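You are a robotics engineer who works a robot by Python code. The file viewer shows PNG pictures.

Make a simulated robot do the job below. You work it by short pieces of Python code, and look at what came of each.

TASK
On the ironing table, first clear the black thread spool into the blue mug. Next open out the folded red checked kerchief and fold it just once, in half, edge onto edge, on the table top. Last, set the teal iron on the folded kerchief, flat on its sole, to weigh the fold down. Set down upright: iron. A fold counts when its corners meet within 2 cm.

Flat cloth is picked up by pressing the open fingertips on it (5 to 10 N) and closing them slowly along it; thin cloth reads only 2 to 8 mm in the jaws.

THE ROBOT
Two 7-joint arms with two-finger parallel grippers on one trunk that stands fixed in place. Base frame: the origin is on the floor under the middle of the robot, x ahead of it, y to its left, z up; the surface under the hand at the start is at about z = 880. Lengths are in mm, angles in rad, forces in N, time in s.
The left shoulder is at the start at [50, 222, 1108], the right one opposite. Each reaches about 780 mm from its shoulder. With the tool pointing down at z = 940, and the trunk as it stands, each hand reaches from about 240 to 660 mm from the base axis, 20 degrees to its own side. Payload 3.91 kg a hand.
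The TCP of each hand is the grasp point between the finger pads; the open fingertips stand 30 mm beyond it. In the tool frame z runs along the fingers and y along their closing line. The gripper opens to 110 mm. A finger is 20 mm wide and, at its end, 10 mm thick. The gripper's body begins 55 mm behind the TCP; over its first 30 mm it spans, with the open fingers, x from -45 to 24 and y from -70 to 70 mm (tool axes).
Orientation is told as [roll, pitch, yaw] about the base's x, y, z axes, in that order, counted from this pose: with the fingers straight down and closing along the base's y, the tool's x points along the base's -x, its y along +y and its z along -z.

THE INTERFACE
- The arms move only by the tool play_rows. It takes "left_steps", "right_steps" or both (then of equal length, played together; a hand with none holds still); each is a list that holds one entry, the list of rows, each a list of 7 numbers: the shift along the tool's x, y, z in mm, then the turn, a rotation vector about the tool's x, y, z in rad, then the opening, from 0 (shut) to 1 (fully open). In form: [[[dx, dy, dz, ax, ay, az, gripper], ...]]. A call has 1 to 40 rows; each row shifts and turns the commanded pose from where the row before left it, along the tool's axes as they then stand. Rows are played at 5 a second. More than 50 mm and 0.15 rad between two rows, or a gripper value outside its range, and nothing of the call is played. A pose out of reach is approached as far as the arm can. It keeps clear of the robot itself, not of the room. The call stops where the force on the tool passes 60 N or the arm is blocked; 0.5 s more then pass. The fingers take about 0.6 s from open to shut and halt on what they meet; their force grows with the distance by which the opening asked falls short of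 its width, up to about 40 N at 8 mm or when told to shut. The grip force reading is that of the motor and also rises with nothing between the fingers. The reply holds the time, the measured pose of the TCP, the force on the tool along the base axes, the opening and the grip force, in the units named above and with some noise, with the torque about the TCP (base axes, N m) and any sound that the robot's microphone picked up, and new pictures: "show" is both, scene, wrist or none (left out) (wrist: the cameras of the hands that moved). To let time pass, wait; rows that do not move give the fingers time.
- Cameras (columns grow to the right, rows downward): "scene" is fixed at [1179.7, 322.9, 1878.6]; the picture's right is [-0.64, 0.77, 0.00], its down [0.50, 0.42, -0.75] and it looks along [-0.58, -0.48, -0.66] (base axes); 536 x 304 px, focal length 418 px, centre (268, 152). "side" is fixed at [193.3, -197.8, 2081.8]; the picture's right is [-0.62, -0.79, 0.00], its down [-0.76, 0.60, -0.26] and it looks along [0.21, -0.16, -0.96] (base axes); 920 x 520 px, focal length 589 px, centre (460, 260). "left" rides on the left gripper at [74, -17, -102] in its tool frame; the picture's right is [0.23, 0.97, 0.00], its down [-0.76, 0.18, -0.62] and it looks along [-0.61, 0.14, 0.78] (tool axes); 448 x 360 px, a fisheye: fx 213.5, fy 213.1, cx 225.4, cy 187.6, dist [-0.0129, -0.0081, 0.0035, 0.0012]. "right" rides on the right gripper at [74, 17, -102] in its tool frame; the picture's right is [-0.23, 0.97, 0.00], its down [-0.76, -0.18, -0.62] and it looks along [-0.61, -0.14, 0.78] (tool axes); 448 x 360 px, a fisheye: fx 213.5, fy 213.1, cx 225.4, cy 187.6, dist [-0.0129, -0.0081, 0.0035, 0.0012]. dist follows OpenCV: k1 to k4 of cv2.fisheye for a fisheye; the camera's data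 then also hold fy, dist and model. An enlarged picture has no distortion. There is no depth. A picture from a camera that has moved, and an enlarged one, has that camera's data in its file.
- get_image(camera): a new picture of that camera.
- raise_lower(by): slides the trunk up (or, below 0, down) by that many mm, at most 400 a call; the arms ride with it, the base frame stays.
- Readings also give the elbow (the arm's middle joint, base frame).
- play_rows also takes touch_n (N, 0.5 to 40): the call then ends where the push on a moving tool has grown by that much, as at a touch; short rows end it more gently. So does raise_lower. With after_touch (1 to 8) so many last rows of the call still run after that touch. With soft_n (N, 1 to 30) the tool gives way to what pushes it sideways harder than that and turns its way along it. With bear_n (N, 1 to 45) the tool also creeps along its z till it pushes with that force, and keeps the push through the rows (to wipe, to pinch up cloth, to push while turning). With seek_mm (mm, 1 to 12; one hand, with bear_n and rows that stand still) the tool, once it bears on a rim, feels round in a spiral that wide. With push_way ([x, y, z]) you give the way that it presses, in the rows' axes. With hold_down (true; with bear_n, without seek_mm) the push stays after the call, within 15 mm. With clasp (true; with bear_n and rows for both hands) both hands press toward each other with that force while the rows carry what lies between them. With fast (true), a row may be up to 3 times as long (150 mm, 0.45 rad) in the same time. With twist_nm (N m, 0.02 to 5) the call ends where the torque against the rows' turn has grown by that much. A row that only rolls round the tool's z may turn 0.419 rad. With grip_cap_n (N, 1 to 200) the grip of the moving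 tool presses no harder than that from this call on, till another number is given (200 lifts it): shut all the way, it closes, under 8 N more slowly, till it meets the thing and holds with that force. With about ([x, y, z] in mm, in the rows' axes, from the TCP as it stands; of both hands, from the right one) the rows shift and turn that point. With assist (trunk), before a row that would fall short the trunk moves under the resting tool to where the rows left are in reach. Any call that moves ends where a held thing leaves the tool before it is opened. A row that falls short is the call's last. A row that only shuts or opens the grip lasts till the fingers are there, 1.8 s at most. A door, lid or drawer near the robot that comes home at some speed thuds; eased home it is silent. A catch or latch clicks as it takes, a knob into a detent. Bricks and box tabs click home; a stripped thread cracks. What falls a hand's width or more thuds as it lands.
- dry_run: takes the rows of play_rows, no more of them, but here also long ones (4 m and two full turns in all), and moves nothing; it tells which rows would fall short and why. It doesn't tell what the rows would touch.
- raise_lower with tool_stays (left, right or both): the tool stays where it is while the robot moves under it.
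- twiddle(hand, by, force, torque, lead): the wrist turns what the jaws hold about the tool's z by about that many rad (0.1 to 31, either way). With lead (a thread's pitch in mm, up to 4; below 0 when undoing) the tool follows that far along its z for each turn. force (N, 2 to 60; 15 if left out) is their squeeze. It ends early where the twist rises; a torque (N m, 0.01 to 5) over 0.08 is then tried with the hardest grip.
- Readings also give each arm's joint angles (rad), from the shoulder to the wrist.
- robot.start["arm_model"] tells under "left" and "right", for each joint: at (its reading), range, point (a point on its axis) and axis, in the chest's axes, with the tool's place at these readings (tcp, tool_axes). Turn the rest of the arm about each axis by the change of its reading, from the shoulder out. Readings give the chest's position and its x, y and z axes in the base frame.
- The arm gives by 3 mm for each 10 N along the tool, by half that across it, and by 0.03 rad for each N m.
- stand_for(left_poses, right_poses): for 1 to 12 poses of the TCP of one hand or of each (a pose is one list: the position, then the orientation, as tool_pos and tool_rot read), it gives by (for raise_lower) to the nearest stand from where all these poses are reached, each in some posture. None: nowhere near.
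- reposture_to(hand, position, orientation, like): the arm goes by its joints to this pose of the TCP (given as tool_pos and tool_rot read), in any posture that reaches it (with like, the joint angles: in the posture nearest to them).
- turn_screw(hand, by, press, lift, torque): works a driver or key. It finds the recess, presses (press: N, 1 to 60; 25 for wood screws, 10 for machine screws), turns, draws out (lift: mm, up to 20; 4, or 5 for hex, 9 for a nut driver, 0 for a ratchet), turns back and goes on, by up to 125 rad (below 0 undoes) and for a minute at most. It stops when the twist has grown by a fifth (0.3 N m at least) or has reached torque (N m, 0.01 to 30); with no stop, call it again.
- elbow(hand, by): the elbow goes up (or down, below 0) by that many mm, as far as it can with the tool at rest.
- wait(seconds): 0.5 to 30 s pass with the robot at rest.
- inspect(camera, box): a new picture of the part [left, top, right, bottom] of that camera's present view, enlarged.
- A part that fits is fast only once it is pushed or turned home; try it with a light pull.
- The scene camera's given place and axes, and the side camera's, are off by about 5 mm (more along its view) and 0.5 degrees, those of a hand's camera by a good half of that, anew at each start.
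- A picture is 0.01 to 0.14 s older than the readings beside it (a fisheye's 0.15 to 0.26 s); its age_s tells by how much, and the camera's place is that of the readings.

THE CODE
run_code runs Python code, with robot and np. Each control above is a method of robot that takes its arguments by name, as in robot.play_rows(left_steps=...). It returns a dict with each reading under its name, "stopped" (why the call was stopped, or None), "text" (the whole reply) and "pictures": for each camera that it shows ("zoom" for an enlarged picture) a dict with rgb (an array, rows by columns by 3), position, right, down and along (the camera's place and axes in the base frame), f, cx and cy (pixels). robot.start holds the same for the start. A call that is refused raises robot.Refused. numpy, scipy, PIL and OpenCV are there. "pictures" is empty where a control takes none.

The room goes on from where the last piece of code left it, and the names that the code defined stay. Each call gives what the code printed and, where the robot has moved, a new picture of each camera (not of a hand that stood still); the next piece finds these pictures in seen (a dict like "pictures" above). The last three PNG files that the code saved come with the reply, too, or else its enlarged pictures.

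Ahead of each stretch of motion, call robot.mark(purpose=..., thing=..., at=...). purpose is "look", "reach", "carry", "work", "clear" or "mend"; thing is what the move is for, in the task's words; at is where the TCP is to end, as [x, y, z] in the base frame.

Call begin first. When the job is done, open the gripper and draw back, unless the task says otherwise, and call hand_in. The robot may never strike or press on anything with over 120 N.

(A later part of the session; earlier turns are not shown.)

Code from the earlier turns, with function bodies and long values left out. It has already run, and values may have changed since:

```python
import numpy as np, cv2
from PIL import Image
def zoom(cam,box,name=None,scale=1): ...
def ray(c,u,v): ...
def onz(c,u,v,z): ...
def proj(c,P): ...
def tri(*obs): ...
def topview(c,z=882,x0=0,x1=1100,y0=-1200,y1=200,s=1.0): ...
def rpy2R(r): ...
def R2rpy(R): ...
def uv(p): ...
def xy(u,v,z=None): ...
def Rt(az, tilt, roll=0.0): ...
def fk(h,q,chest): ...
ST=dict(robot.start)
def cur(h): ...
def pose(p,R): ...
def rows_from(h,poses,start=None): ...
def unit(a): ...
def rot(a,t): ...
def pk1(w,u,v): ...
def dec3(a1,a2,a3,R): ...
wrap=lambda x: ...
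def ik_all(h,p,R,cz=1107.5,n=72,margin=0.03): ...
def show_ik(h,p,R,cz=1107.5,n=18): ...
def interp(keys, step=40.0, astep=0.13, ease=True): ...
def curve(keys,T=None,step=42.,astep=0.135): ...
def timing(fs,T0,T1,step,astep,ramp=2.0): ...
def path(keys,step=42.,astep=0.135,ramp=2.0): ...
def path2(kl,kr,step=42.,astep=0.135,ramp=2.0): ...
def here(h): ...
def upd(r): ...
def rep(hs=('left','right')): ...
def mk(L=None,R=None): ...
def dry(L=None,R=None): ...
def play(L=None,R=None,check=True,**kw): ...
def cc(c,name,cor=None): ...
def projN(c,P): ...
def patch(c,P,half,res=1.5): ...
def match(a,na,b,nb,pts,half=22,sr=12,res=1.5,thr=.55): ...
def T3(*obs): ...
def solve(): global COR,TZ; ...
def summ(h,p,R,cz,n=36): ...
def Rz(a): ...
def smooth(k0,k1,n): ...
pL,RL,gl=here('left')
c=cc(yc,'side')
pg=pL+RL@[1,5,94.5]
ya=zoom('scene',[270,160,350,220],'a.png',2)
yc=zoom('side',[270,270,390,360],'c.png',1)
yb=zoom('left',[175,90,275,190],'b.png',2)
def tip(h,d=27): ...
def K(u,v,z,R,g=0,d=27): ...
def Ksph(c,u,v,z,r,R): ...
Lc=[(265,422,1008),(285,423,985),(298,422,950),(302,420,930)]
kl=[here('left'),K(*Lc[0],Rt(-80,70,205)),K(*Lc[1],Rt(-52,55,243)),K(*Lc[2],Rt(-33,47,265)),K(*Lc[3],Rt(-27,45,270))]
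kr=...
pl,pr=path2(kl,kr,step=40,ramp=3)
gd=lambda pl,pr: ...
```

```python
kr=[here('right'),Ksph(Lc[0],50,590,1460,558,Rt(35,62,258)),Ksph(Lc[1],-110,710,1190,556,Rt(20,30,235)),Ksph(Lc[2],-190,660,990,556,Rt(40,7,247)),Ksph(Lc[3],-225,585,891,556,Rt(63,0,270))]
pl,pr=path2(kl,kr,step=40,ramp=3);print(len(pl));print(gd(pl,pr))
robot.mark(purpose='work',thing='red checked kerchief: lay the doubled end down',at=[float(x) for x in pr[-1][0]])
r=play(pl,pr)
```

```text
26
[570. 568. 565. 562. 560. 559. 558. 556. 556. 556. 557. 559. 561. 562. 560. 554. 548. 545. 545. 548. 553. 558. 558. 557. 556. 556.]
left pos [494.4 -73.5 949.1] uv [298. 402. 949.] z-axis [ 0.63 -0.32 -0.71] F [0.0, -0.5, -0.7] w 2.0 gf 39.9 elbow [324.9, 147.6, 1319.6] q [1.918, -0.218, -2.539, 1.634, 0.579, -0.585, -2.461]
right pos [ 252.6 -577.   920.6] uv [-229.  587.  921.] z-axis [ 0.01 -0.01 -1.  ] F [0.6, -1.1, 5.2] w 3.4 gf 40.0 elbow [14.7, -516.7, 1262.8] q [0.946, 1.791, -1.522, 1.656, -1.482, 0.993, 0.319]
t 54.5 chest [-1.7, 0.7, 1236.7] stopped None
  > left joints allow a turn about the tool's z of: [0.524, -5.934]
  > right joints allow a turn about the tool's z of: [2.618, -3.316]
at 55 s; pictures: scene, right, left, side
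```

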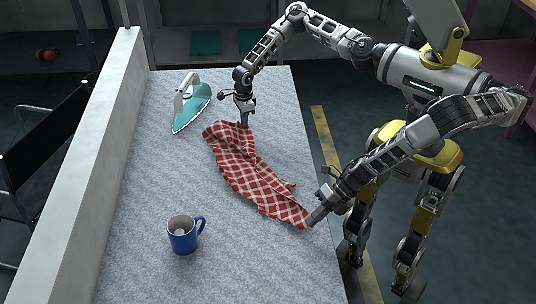

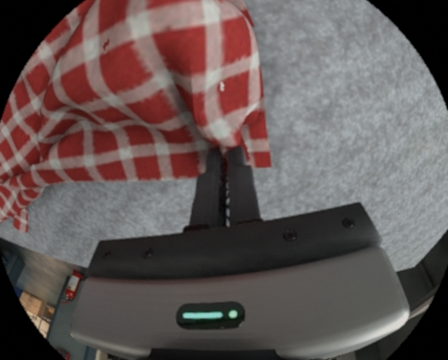

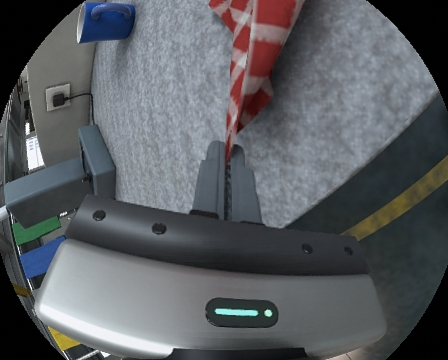

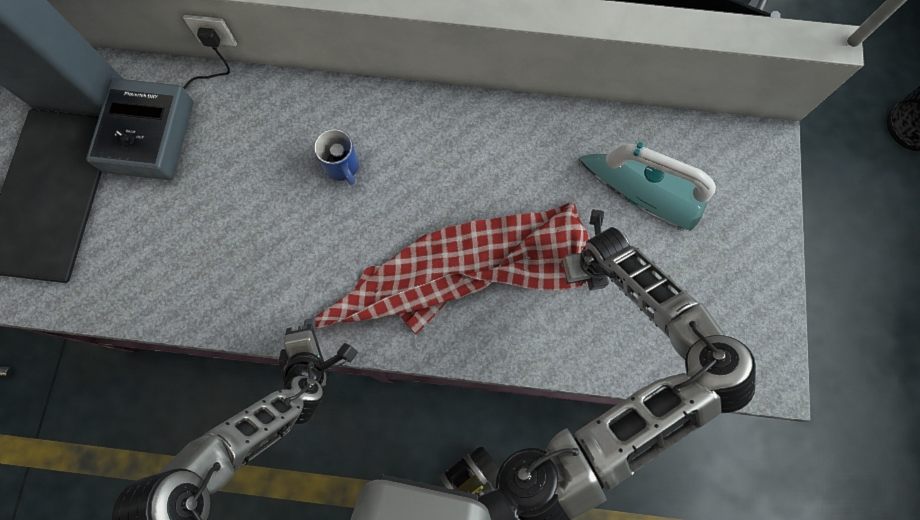

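```python
ya=zoom('scene',[195,105,325,235],'a.png',2)
yc=zoom('side',[300,185,620,350],'c.png',1.4)
yb=zoom('scene',[200,112,262,152],'b.png',2)
```

```text
at 55 s; pictures: a.png, c.png, b.png
```

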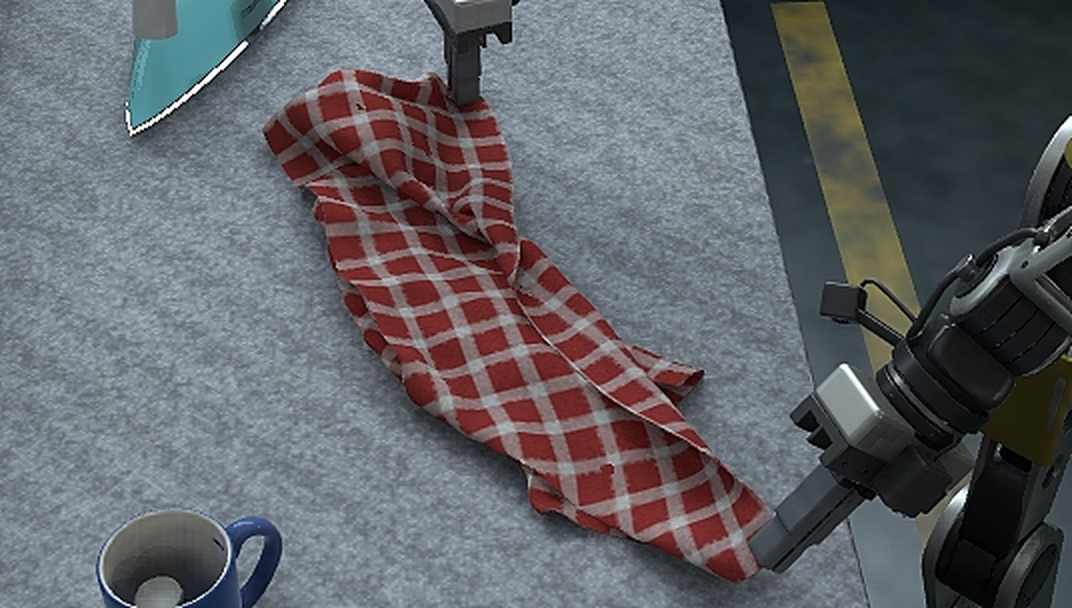

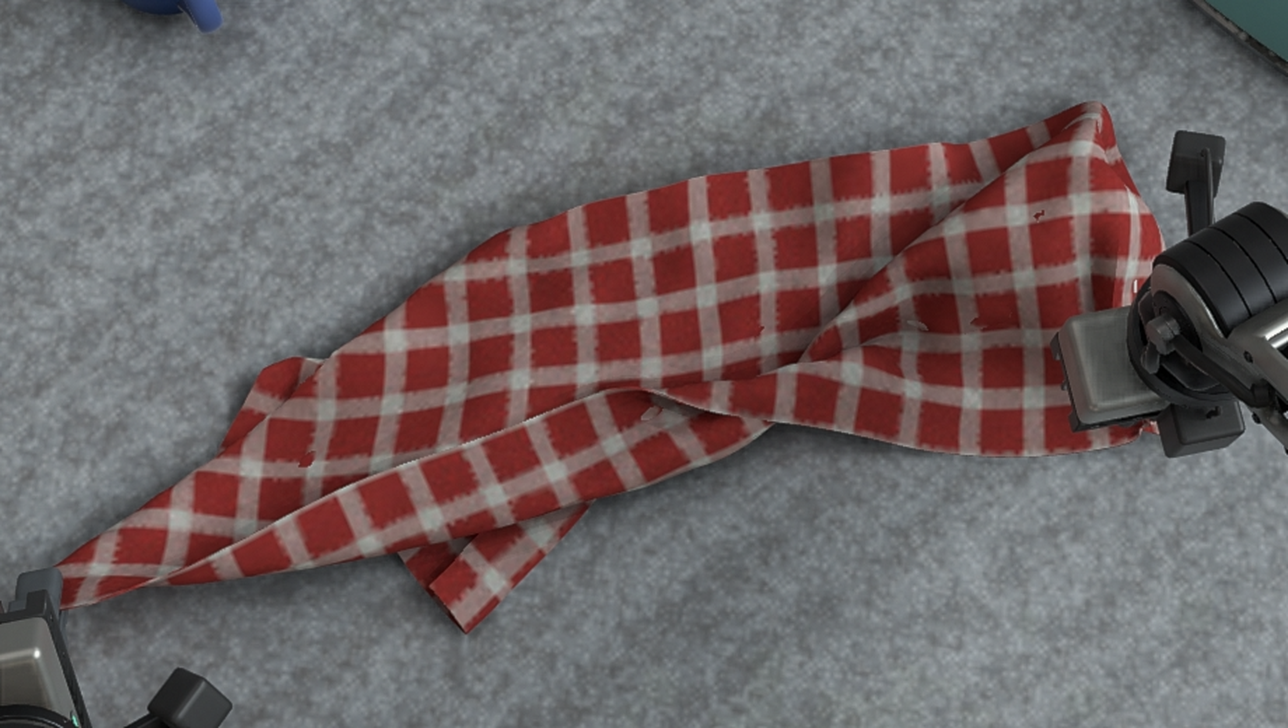

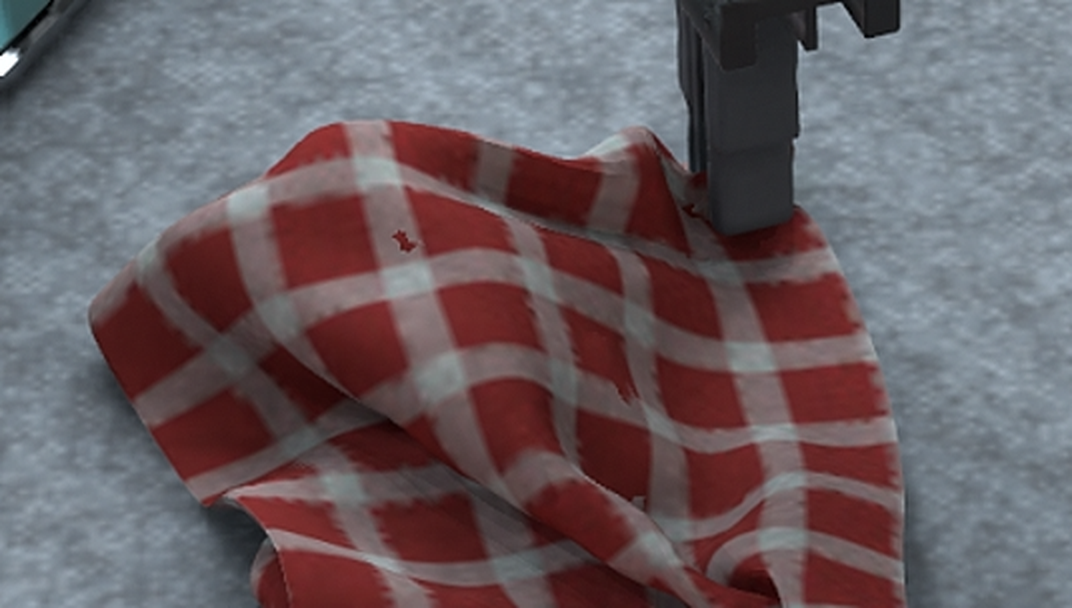

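```python
ya=zoom('right',[150,70,310,230],'a.png',2)
yb=zoom('right',[0,60,240,260],'b.png',2)
yc=zoom('side',[540,245,615,300],'c.png',1)
```

```text
at 55 s; pictures: a.png, b.png, c.png
```

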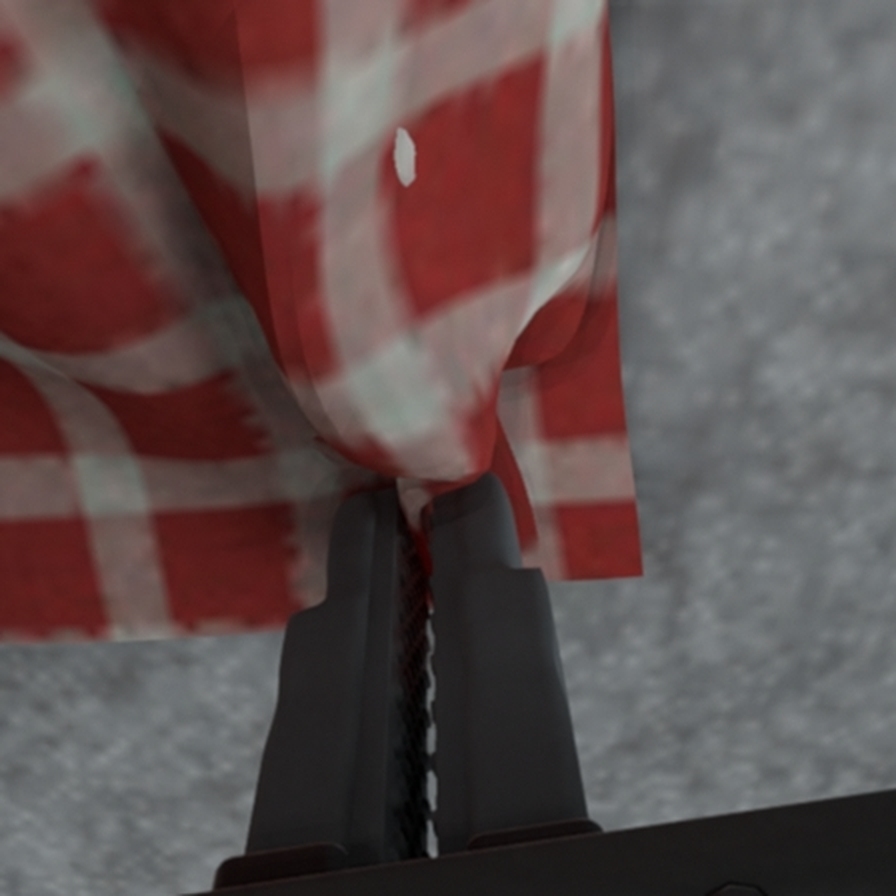

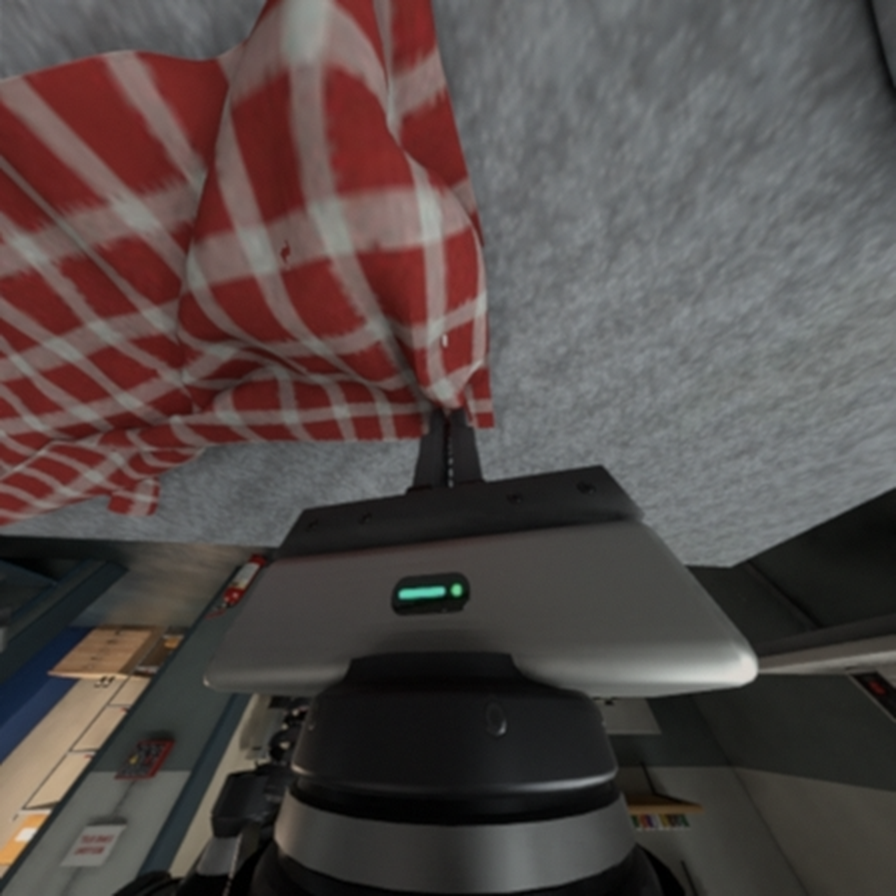

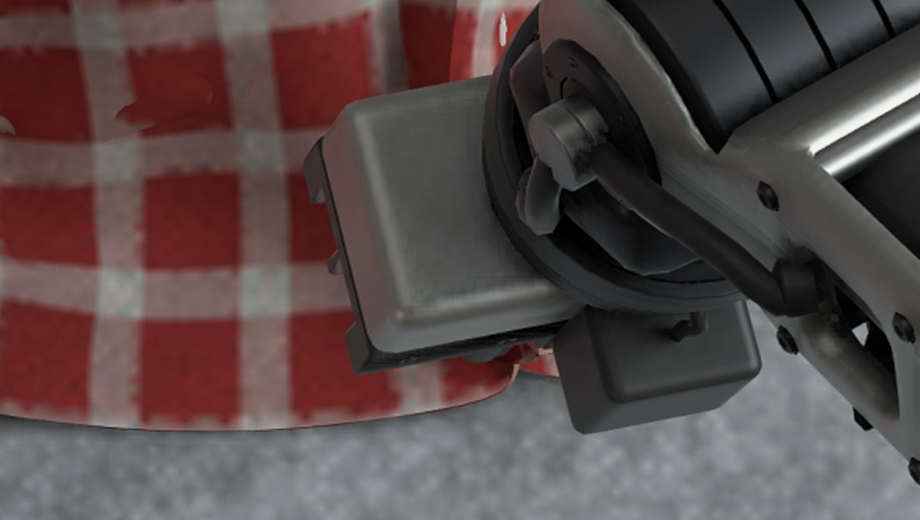

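```python
p,R,g=here('right')
pa=[]
for t in np.arange(1,7)/6: pa.append((p+R@[0,20*t,0],R,(4+38*t)/110))
p1=pa[-1][0];dv=xy(-12,-56,0)
for t in (.1,.27,.47,.67,.87,1): pa.append((p1+dv*t,R,42/110))
robot.mark(purpose='work',thing='red checked kerchief: slide the top corner off the lower one',at=[float(x) for x in pa[-1][0]])
r=play(R=pa,bear_n=3)
ya=zoom('right',[120,50,340,230],'a.png',2)
yc=zoom('side',[500,195,640,320],'c.png',1.2)
yb=zoom('scene',[195,108,285,168],'b.png',2)
```

```text
right pos [ 195.4 -561.9  912.5] uv [-259.  535.  912.] z-axis [-0.   -0.01 -1.  ] F [0.0, 0.0, -0.1] w 42.2 gf 0.0 elbow [-18.7, -507.8, 1290.0] q [0.883, 1.932, -1.609, 1.813, -1.489, 0.852, 0.323]
t 57.7 chest [-1.6, 0.4, 1236.6] stopped None
  > right joints allow a turn about the tool's z of: [2.618, -3.316]
at 58 s; pictures: scene, right, side, a.png, c.png, b.png
```

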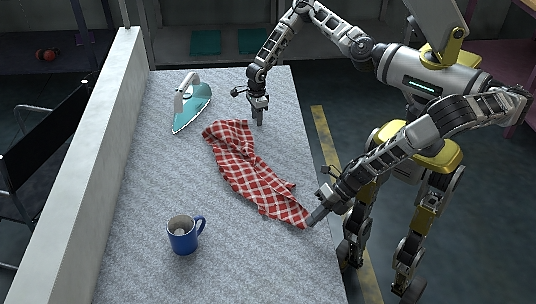

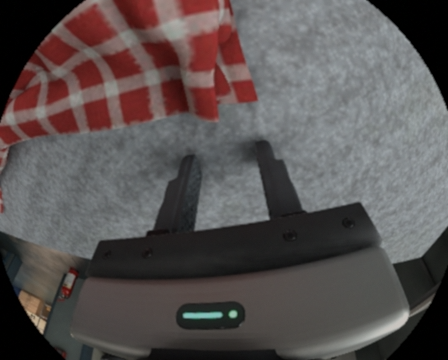

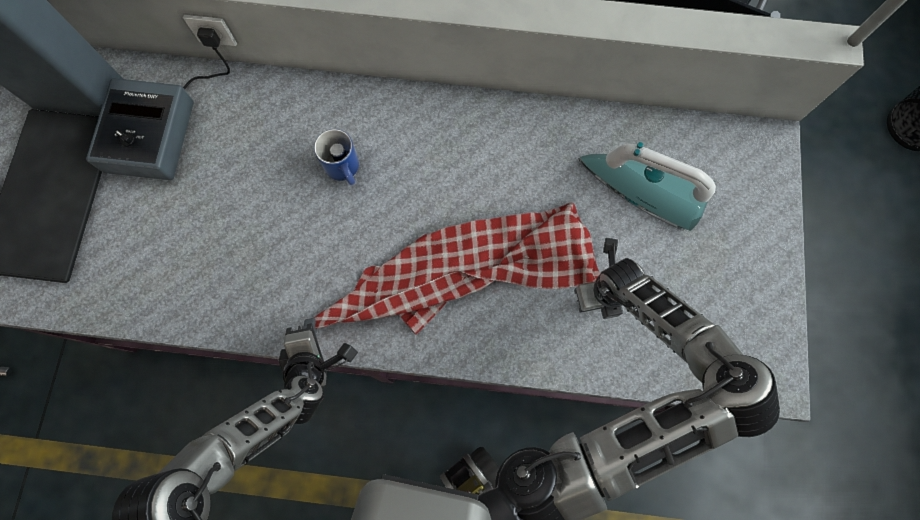

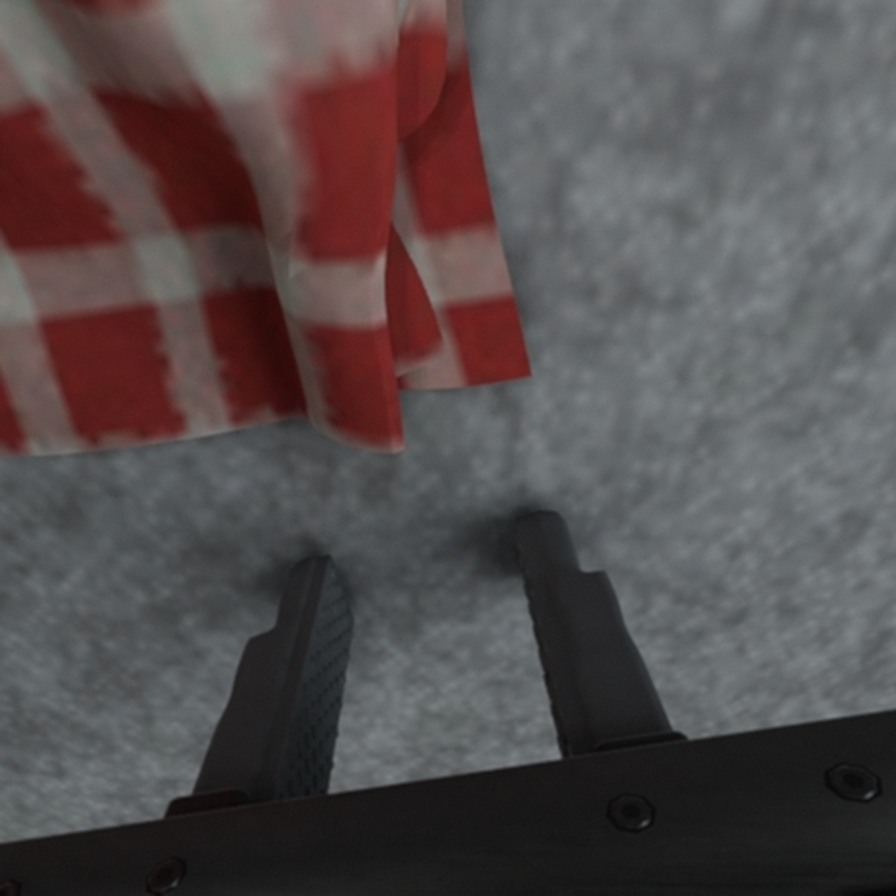

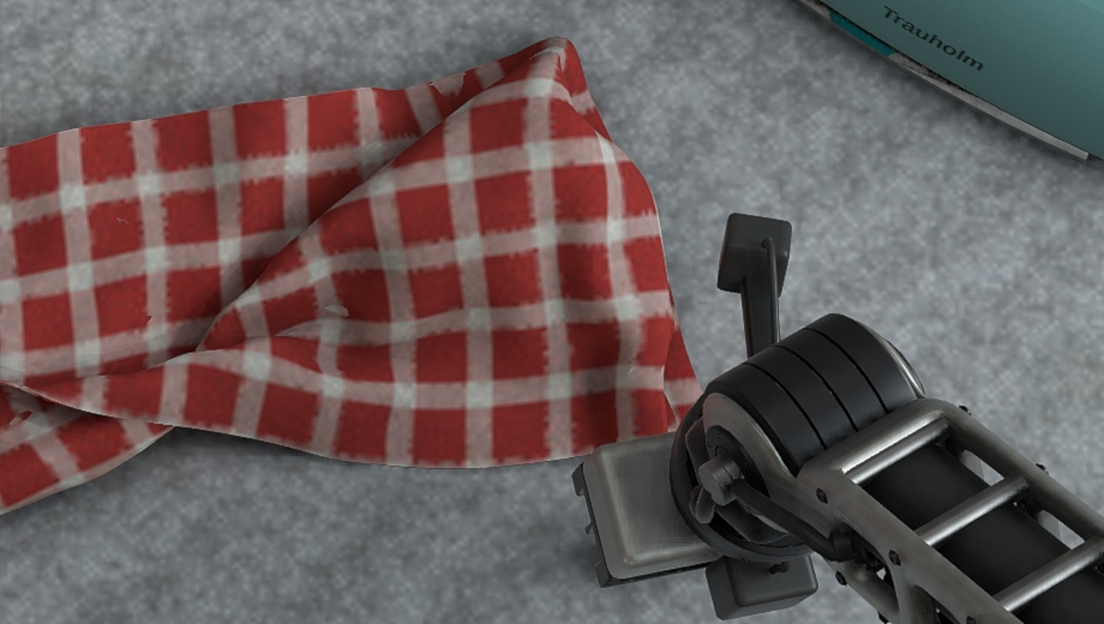

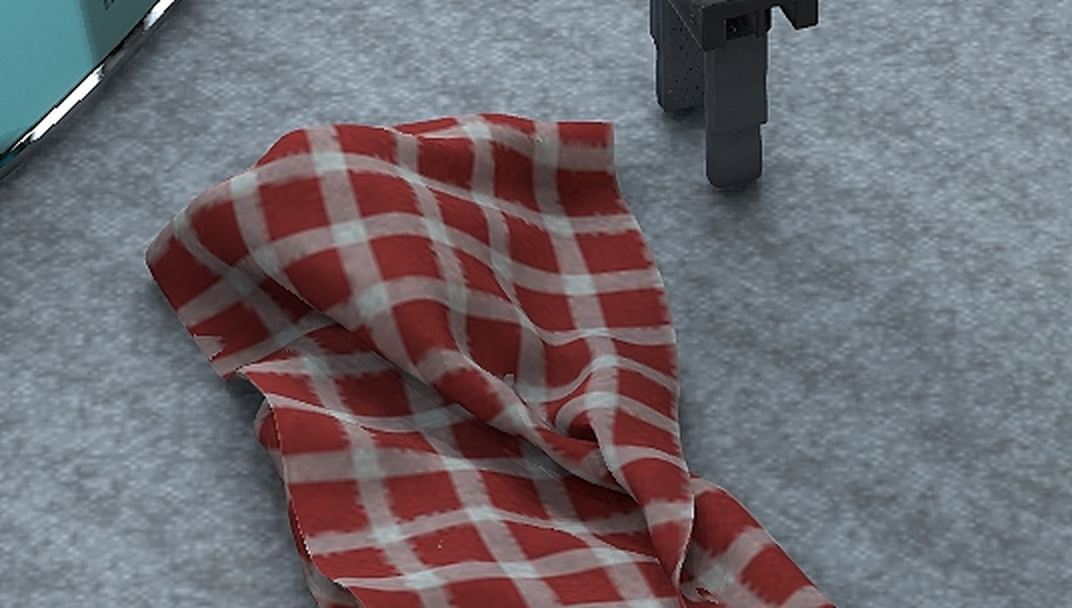

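```python
th=np.radians(30);ea=np.array([-np.cos(th),np.sin(th)]);eb=np.array([np.sin(th),np.cos(th)])  # along the long edge (to the right), and away from the robot, in u,v
print(uv(tip('left')))
for az,t,ro in [(-45,85,270),(-45,85,250),(-40,90,280)]:
    kl=[here('left'),K(280,440,1130,Rt(-32,55,270)),K(220,470,1400,Rt(-40,75,(270+ro)/2)),K(170,480,1600,Rt(az,t,ro))]
    fut=[K(300,520,1480,Rt(-33,85,270)),K(410,570,1370,Rt(-25,85,270)),K(300,380,1100,Rt(-15,60,270)),K(185,180,905,Rt(-15,45,270)),K(250,300,1150,Rt(-15,55,270)),K(300,385,1350,Rt(-15,70,270)),K(410,570,1110,Rt(-25,75,270)),K(300,385,895,Rt(-15,42,270))]
    print(az,t,ro,dry(L=kl[1:]+fut))
```

```text
[303.37 419.49 929.66]
-45 85 270 left hand would fall short: row 3, 7 (row 3: joint 1 at its end (1 is at the shoulder); short by 170.0 mm and 0.192 rad; another posture of the arm reaches the last pose; with assist the robot looks for a place from which the rows are in reach)
-45 85 250 left hand would fall short: row 3, 4, 7 (row 3: joint 7 at its end (1 is at the shoulder); short by 186.0 mm and 0.244 rad; another posture of the arm reaches the last pose; with assist the robot looks for a place from which the rows are in reach)
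-40 90 280 left hand would fall short: row 3, 4, 7 (row 3: joint 1, 7 at its end (1 is at the shoulder); short by 176.0 mm and 0.227 rad; another posture of the arm reaches the last pose; with assist the robot looks for a place from which the rows are in reach)
at 58 s; pictures: scene, side
```

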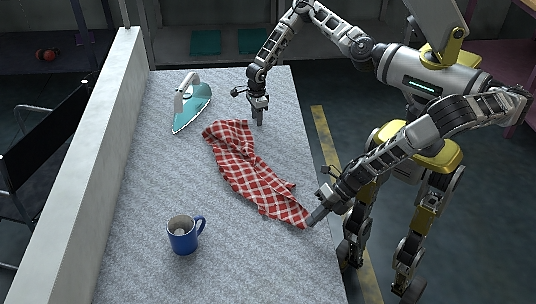

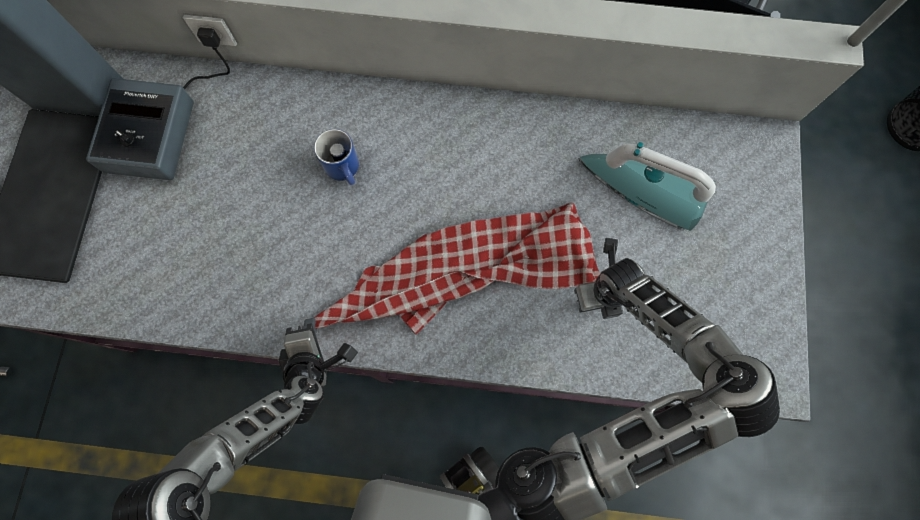

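```python
p,R=cur('left');show_ik('left',p,R,1236.6,n=24)
print(ST['left_joint angles'],ST['left_elbow'])
for k in (K(170,480,1600,Rt(-45,85,270)),K(410,570,1370,Rt(-25,85,270)),K(185,180,905,Rt(-15,45,270))):
    show_ik('left',k[0],k[1],1236.6,n=12)
```

```text
wrist dist 428
  -180 [ 0.33 -0.23 -0.58  1.64 -0.11 -1.27  1.71] [159. 143. 970.]
  -165 [ 0.45 -0.08 -0.75  1.64  0.01 -1.28  1.91] [192. 183. 977.]
  -150 [ 0.59  0.04 -0.93  1.64  0.12 -1.26  2.12] [226. 219. 995.]
  -135 [ 0.75  0.14 -1.12  1.64  0.23 -1.23  2.32] [ 259.  246. 1025.]
  -120 [ 0.93  0.21 -1.34  1.64  0.34 -1.17  2.52] [ 290.  263. 1064.]
  -120 [ 0.93  0.21 -1.34  1.64 -2.8   1.18 -0.62] [ 290.  263. 1064.]
  -105 [ 1.12  0.23 -1.56  1.64  0.43 -1.1   2.72] [ 315.  269. 1109.]
  -105 [ 1.12  0.23 -1.56  1.64 -2.71  1.1  -0.43] [ 315.  269. 1109.]
   -90 [ 1.31  0.21 -1.79  1.64  0.51 -1.01  2.91] [ 334.  264. 1158.]
   -90 [ 1.31  0.21 -1.79  1.64 -2.63  1.01 -0.23] [ 334.  264. 1158.]
   -75 [ 1.5   0.15 -2.    1.64 -2.57  0.91 -0.02] [ 346.  247. 1206.]
   -60 [ 1.66  0.05 -2.2   1.64  0.6  -0.81 -2.95] [ 348.  221. 1251.]
   -60 [ 1.66  0.05 -2.2   1.64 -2.54  0.81  0.19] [ 348.  221. 1251.]
   -45 [ 1.8  -0.07 -2.38  1.64  0.61 -0.7  -2.72] [ 341.  187. 1290.]
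   -45 [ 1.8  -0.07 -2.38  1.64 -2.53  0.7   0.42] [ 341.  187. 1290.]
[1.918, -0.218, -2.539, 1.635, 0.578, -0.586, -2.459] [326.6, 145.3, 1321.8]
 wrist dist 543
  -120 [ 2.11 -0.35 -0.58  0.92  0.75 -1.18  2.04] [ 279.  110. 1392.]
  -120 [ 2.11 -0.35 -0.58  0.92 -2.39  1.18 -1.11] [ 279.  110. 1392.]
   -90 [ 2.27 -0.19 -1.01  0.92  1.15 -0.99  2.19] [ 264.  149. 1431.]
   -90 [ 2.27 -0.19 -1.01  0.92 -1.99  0.99 -0.95] [ 264.  149. 1431.]
   -60 [ 2.49 -0.11 -1.45  0.92  1.58 -0.76  2.25] [ 227.  168. 1471.]
   -60 [ 2.49 -0.11 -1.45  0.92 -1.56  0.76 -0.89] [ 227.  168. 1471.]
   -30 [ 2.71 -0.13 -1.89  0.92  2.14 -0.54  2.14] [ 177.  162. 1500.]
   -30 [ 2.71 -0.13 -1.89  0.92 -1.    0.54 -1.  ] [ 177.  162. 1500.]
     0 [ 2.91 -0.25 -2.33  0.92 -0.14  0.41 -1.43] [ 129.  133. 1511.]
 wrist dist 531
  -150 [ 1.42 -0.25 -0.54  1.02  0.17 -0.88  1.95] [ 335.  137. 1211.]
  -120 [ 1.59 -0.07 -0.98  1.02  0.41 -0.81  2.28] [ 345.  184. 1255.]
  -120 [ 1.59 -0.07 -0.98  1.02 -2.73  0.81 -0.86] [ 345.  184. 1255.]
   -90 [ 1.83  0.02 -1.43  1.02  0.62 -0.68  2.61] [ 338.  207. 1314.]
   -90 [ 1.83  0.02 -1.43  1.02 -2.52  0.68 -0.53] [ 338.  207. 1314.]
   -60 [ 2.07 -0.   -1.9   1.02  0.79 -0.51  2.96] [ 314.  201. 1374.]
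   -60 [ 2.07 -0.   -1.9   1.02 -2.35  0.51 -0.18] [ 314.  201. 1374.]
   -30 [ 2.28 -0.13 -2.34  1.02  0.85 -0.32 -2.89] [ 281.  167. 1418.]
   -30 [ 2.28 -0.13 -2.34  1.02 -2.29  0.32  0.25] [ 281.  167. 1418.]
 wrist dist 259
  -180 [-0.11  0.32 -1.23  2.37 -0.63 -1.53  2.41] [ 25. 296. 949.]
  -180 [-0.11  0.32 -1.23  2.37  2.51  1.53 -0.73] [ 25. 296. 949.]
  -150 [ 0.39  0.39 -1.62  2.37 -0.41 -1.78  2.84] [157. 315. 975.]
  -150 [ 0.39  0.39 -1.62  2.37  2.73  1.78 -0.3 ] [157. 315. 975.]
  -120 [ 0.88  0.27 -2.    2.37 -0.09 -1.9  -2.95] [ 270.  283. 1045.]
   -90 [ 1.28  0.01 -2.28  2.37  0.26 -1.86 -2.43] [ 332.  209. 1140.]
   -60 [ 1.62 -0.33 -2.44  2.37  0.53 -1.67 -1.97] [ 327.  112. 1236.]
   -60 [ 1.62 -0.33 -2.44  2.37 -2.61  1.67  1.17] [ 327.  112. 1236.]
   120 [-0.89 -0.24 -0.73  2.37 -0.71 -0.89  1.61] [-162.  138. 1045.]
   120 [-0.89 -0.24 -0.73  2.37  2.43  0.89 -1.53] [-162.  138. 1045.]
   150 [-0.54  0.09 -0.92  2.37 -0.74 -1.22  2.03] [-92. 231. 975.]
   150 [-0.54  0.09 -0.92  2.37  2.4   1.22 -1.11] [-92. 231. 975.]
at 58 s; pictures: none, as the robot has not moved
```

```python
chest=np.array(ST['chest position'])
q0=np.array(ST['left_joint angles']);top=K(170,480,1600,Rt(-45,85,270))
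s,d=ik_all('left',top[0],top[1],1236.6,n=24);s=[x for x in s if x[1][5]>0]
fut=[K(300,520,1480,Rt(-33,85,270)),K(410,570,1370,Rt(-25,85,270)),K(300,380,1100,Rt(-15,50,270)),K(185,180,905,Rt(-15,20,270)),K(250,300,1150,Rt(-15,45,270)),K(300,385,1350,Rt(-15,70,270)),K(410,570,1110,Rt(-25,75,270)),K(300,385,895,Rt(-15,42,270))]
pL,RL,_=here('left');e0=pL-fk('left',q0,chest)[0];print(e0)
for ph,q1,E in s:
    ts=np.linspace(0,1,27)[1:];ss=3*ts**2-2*ts**3;ss=.5*ss+.5*ts
    pl=[]
    for t in ss:
        p,R,_,_=fk('left',q0+(q1-q0)*t,chest);pl.append((p+e0*(1-t),R,0))
    print(round(ph),q1,[uv(x[0]).round().tolist() for x in pl[3::5]])
    print('   ',dry(L=pl+fut))
```

```text
[ 1.33  0.68 -0.17]
-120 [ 2.11 -0.35 -0.58  0.92 -2.39  1.18 -1.11] [[185.0, 464.0, 1026.0], [30.0, 484.0, 1188.0], [-29.0, 465.0, 1349.0], [26.0, 467.0, 1493.0], [135.0, 458.0, 1586.0]]
    every row is in reach
-105 [ 2.18 -0.26 -0.79  0.92 -2.19  1.09 -1.02] [[202.0, 463.0, 1024.0], [67.0, 495.0, 1179.0], [10.0, 482.0, 1334.0], [52.0, 478.0, 1475.0], [140.0, 461.0, 1580.0]]
    every row is in reach
-90 [ 2.27 -0.19 -1.01  0.92 -1.99  0.99 -0.95] [[219.0, 463.0, 1023.0], [104.0, 503.0, 1173.0], [49.0, 497.0, 1325.0], [78.0, 487.0, 1464.0], [146.0, 463.0, 1575.0]]
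    every row is in reach
-75 [ 2.38 -0.14 -1.23  0.92 -1.78  0.88 -0.91] [[236.0, 462.0, 1022.0], [141.0, 510.0, 1169.0], [89.0, 509.0, 1320.0], [104.0, 494.0, 1459.0], [153.0, 464.0, 1573.0]]
    every row is in reach
-60 [ 2.49 -0.11 -1.45  0.92 -1.56  0.76 -0.89] [[251.0, 461.0, 1022.0], [176.0, 514.0, 1166.0], [128.0, 519.0, 1319.0], [130.0, 500.0, 1457.0], [159.0, 465.0, 1572.0]]
    every row is in reach
-45 [ 2.6  -0.11 -1.67  0.92 -1.31  0.64 -0.92] [[266.0, 459.0, 1022.0], [210.0, 517.0, 1165.0], [166.0, 527.0, 1320.0], [155.0, 504.0, 1460.0], [165.0, 466.0, 1572.0]]
    every row is in reach
-30 [ 2.71 -0.13 -1.89  0.92 -1.    0.54 -1.  ] [[280.0, 457.0, 1021.0], [242.0, 517.0, 1164.0], [203.0, 532.0, 1323.0], [179.0, 507.0, 1465.0], [171.0, 466.0, 1574.0]]
    every row is in reach
-15 [ 2.82 -0.18 -2.11  0.92 -0.62  0.45 -1.17] [[293.0, 454.0, 1019.0], [272.0, 515.0, 1161.0], [238.0, 534.0, 1325.0], [203.0, 509.0, 1470.0], [177.0, 466.0, 1575.0]]
    every row is in reach
0 [ 2.91 -0.25 -2.33  0.92 -0.14  0.41 -1.43] [[304.0, 450.0, 1017.0], [300.0, 510.0, 1156.0], [272.0, 533.0, 1323.0], [227.0, 510.0, 1474.0], [183.0, 466.0, 1577.0]]
    every row is in reach
at 58 s; pictures: scene, side
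```

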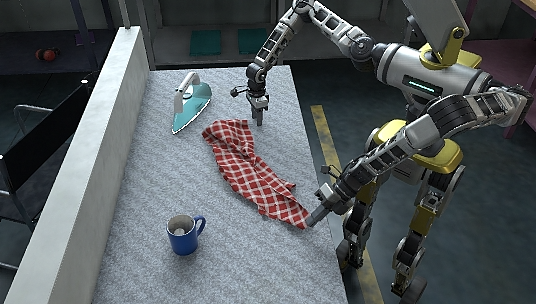

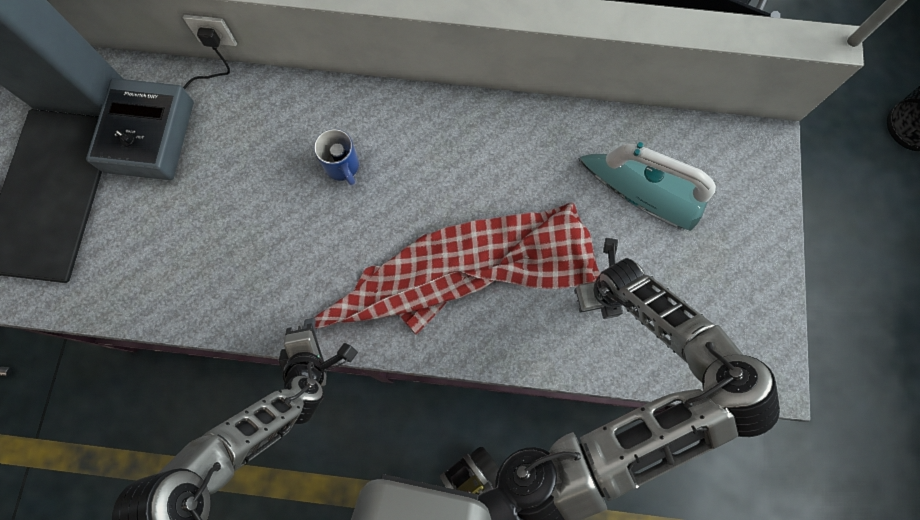

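```python
ph,q1,E=[x for x in s if round(x[0])==-45][0]
ts=np.linspace(0,1,25)[1:];ss=.7*(3*ts**2-2*ts**3)+.3*ts
pl=[]
for t in ss:
    p,R,_,_=fk('left',q0+(q1-q0)*t,chest);pl.append((p+e0*(1-t),R,0))
rw=np.array(rows_from('left',pl));print(np.linalg.norm(rw[:,:3],axis=1).max(),np.linalg.norm(rw[:,3:6],axis=1).max(),dry(L=pl+fut))
robot.mark(purpose='work',thing='red checked kerchief: lift by one corner to open the first fold',at=[float(x) for x in pl[-1][0]])
r=play(L=pl)
```

```text
39.5734977273626 0.07977376725661874 every row is in reach
left pos [ 439.5 -203.  1602.3] uv [ 167.  454. 1602.] z-axis [ 0.71 -0.7  -0.09] F [0.4, 1.5, -1.6] w 2.0 gf 40.8 elbow [130.3, 134.5, 1509.6] q [2.911, -0.258, -2.327, 0.911, -0.157, 0.407, -1.417]
t 63.0 chest [-1.4, 0.3, 1236.9] stopped None
  > left joints allow a turn about the tool's z of: [1.92, -4.538]
at 63 s; pictures: scene, left, side
```

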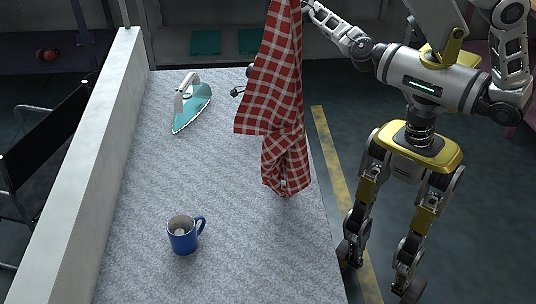

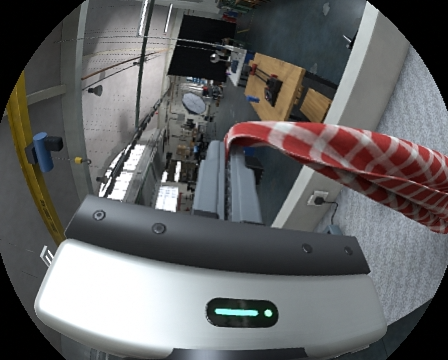

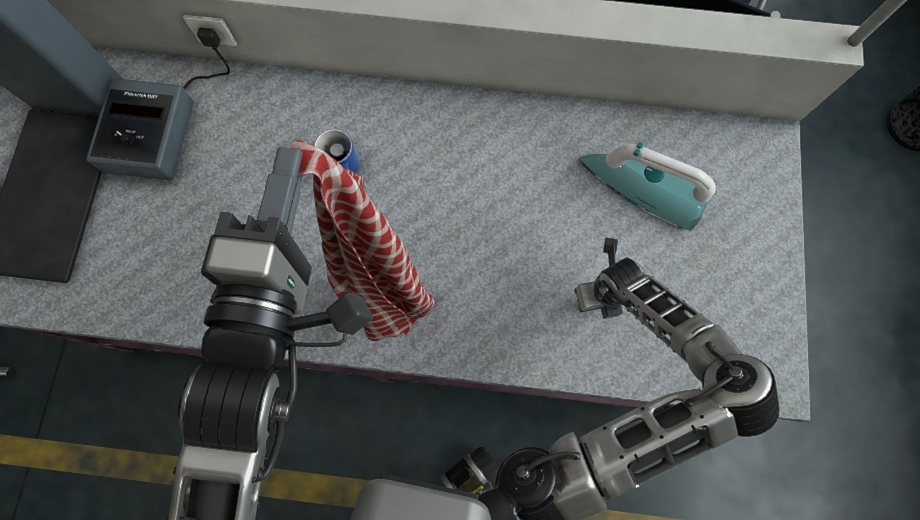

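```python
for i in range(3): z=robot.get_image(camera='side')
ya=zoom('scene',[225,105,345,205],'a.png',2)
yc=zoom('side',[320,240,460,350],'c.png',1.3)
yb=zoom('right',[0,110,110,290],'b.png',2)
```

```text
at 68 s; pictures: a.png, c.png, b.png
```

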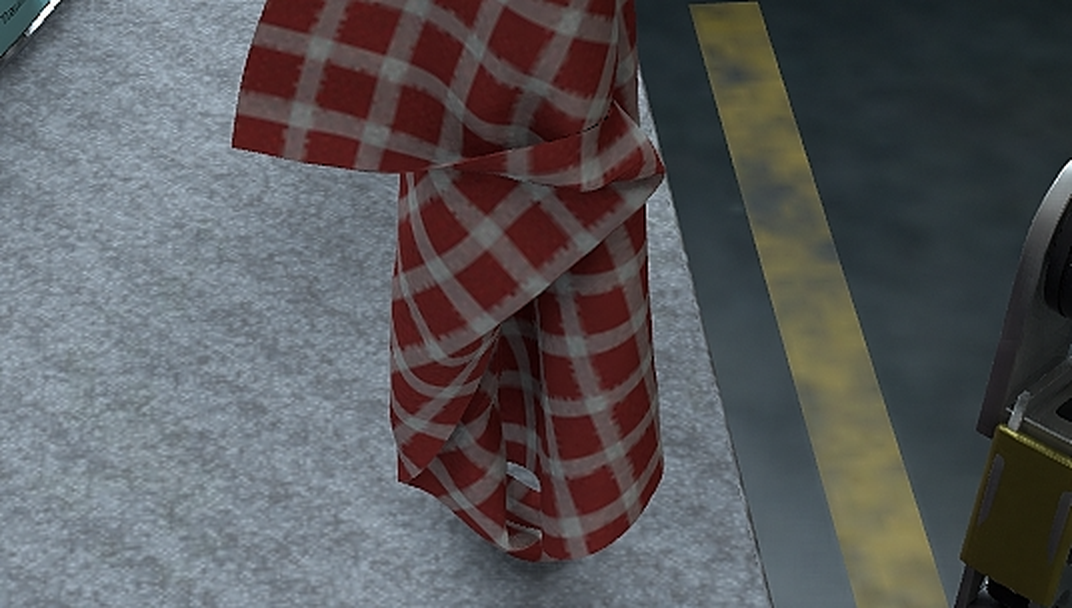

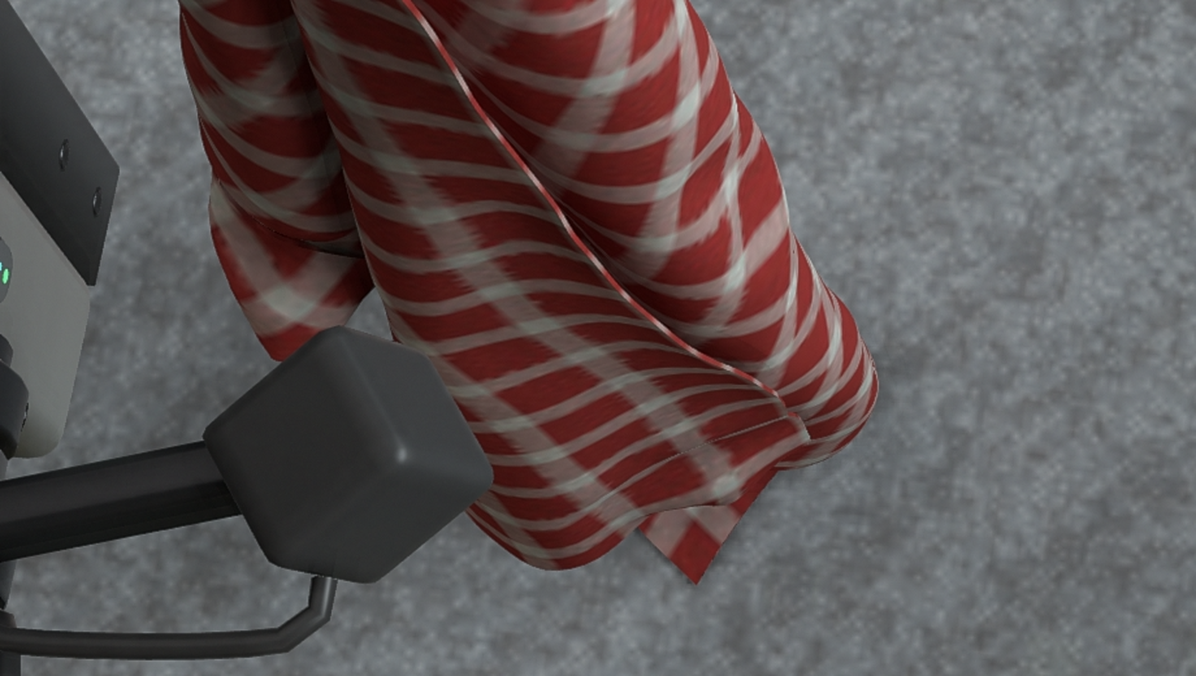

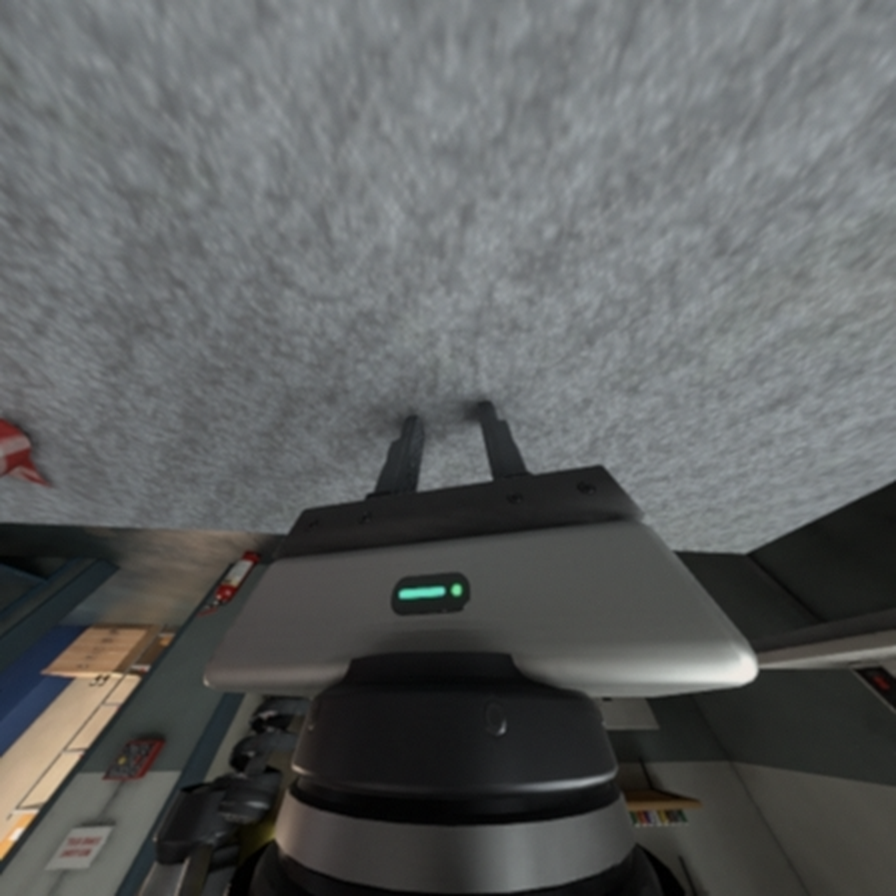

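```python
ya=zoom('scene',[265,112,325,152],'a.png',2)
yc=zoom('side',[390,290,445,345],'c.png',1.3)
yb=zoom('right',[0,120,60,230],'b.png',2)
full=robot.get_image(camera='right')['pictures']['right']
Image.fromarray(full['rgb']).resize((896,720),Image.LANCZOS).save('b.png')
```

```text
at 68 s; pictures: a.png, c.png, b.png
```

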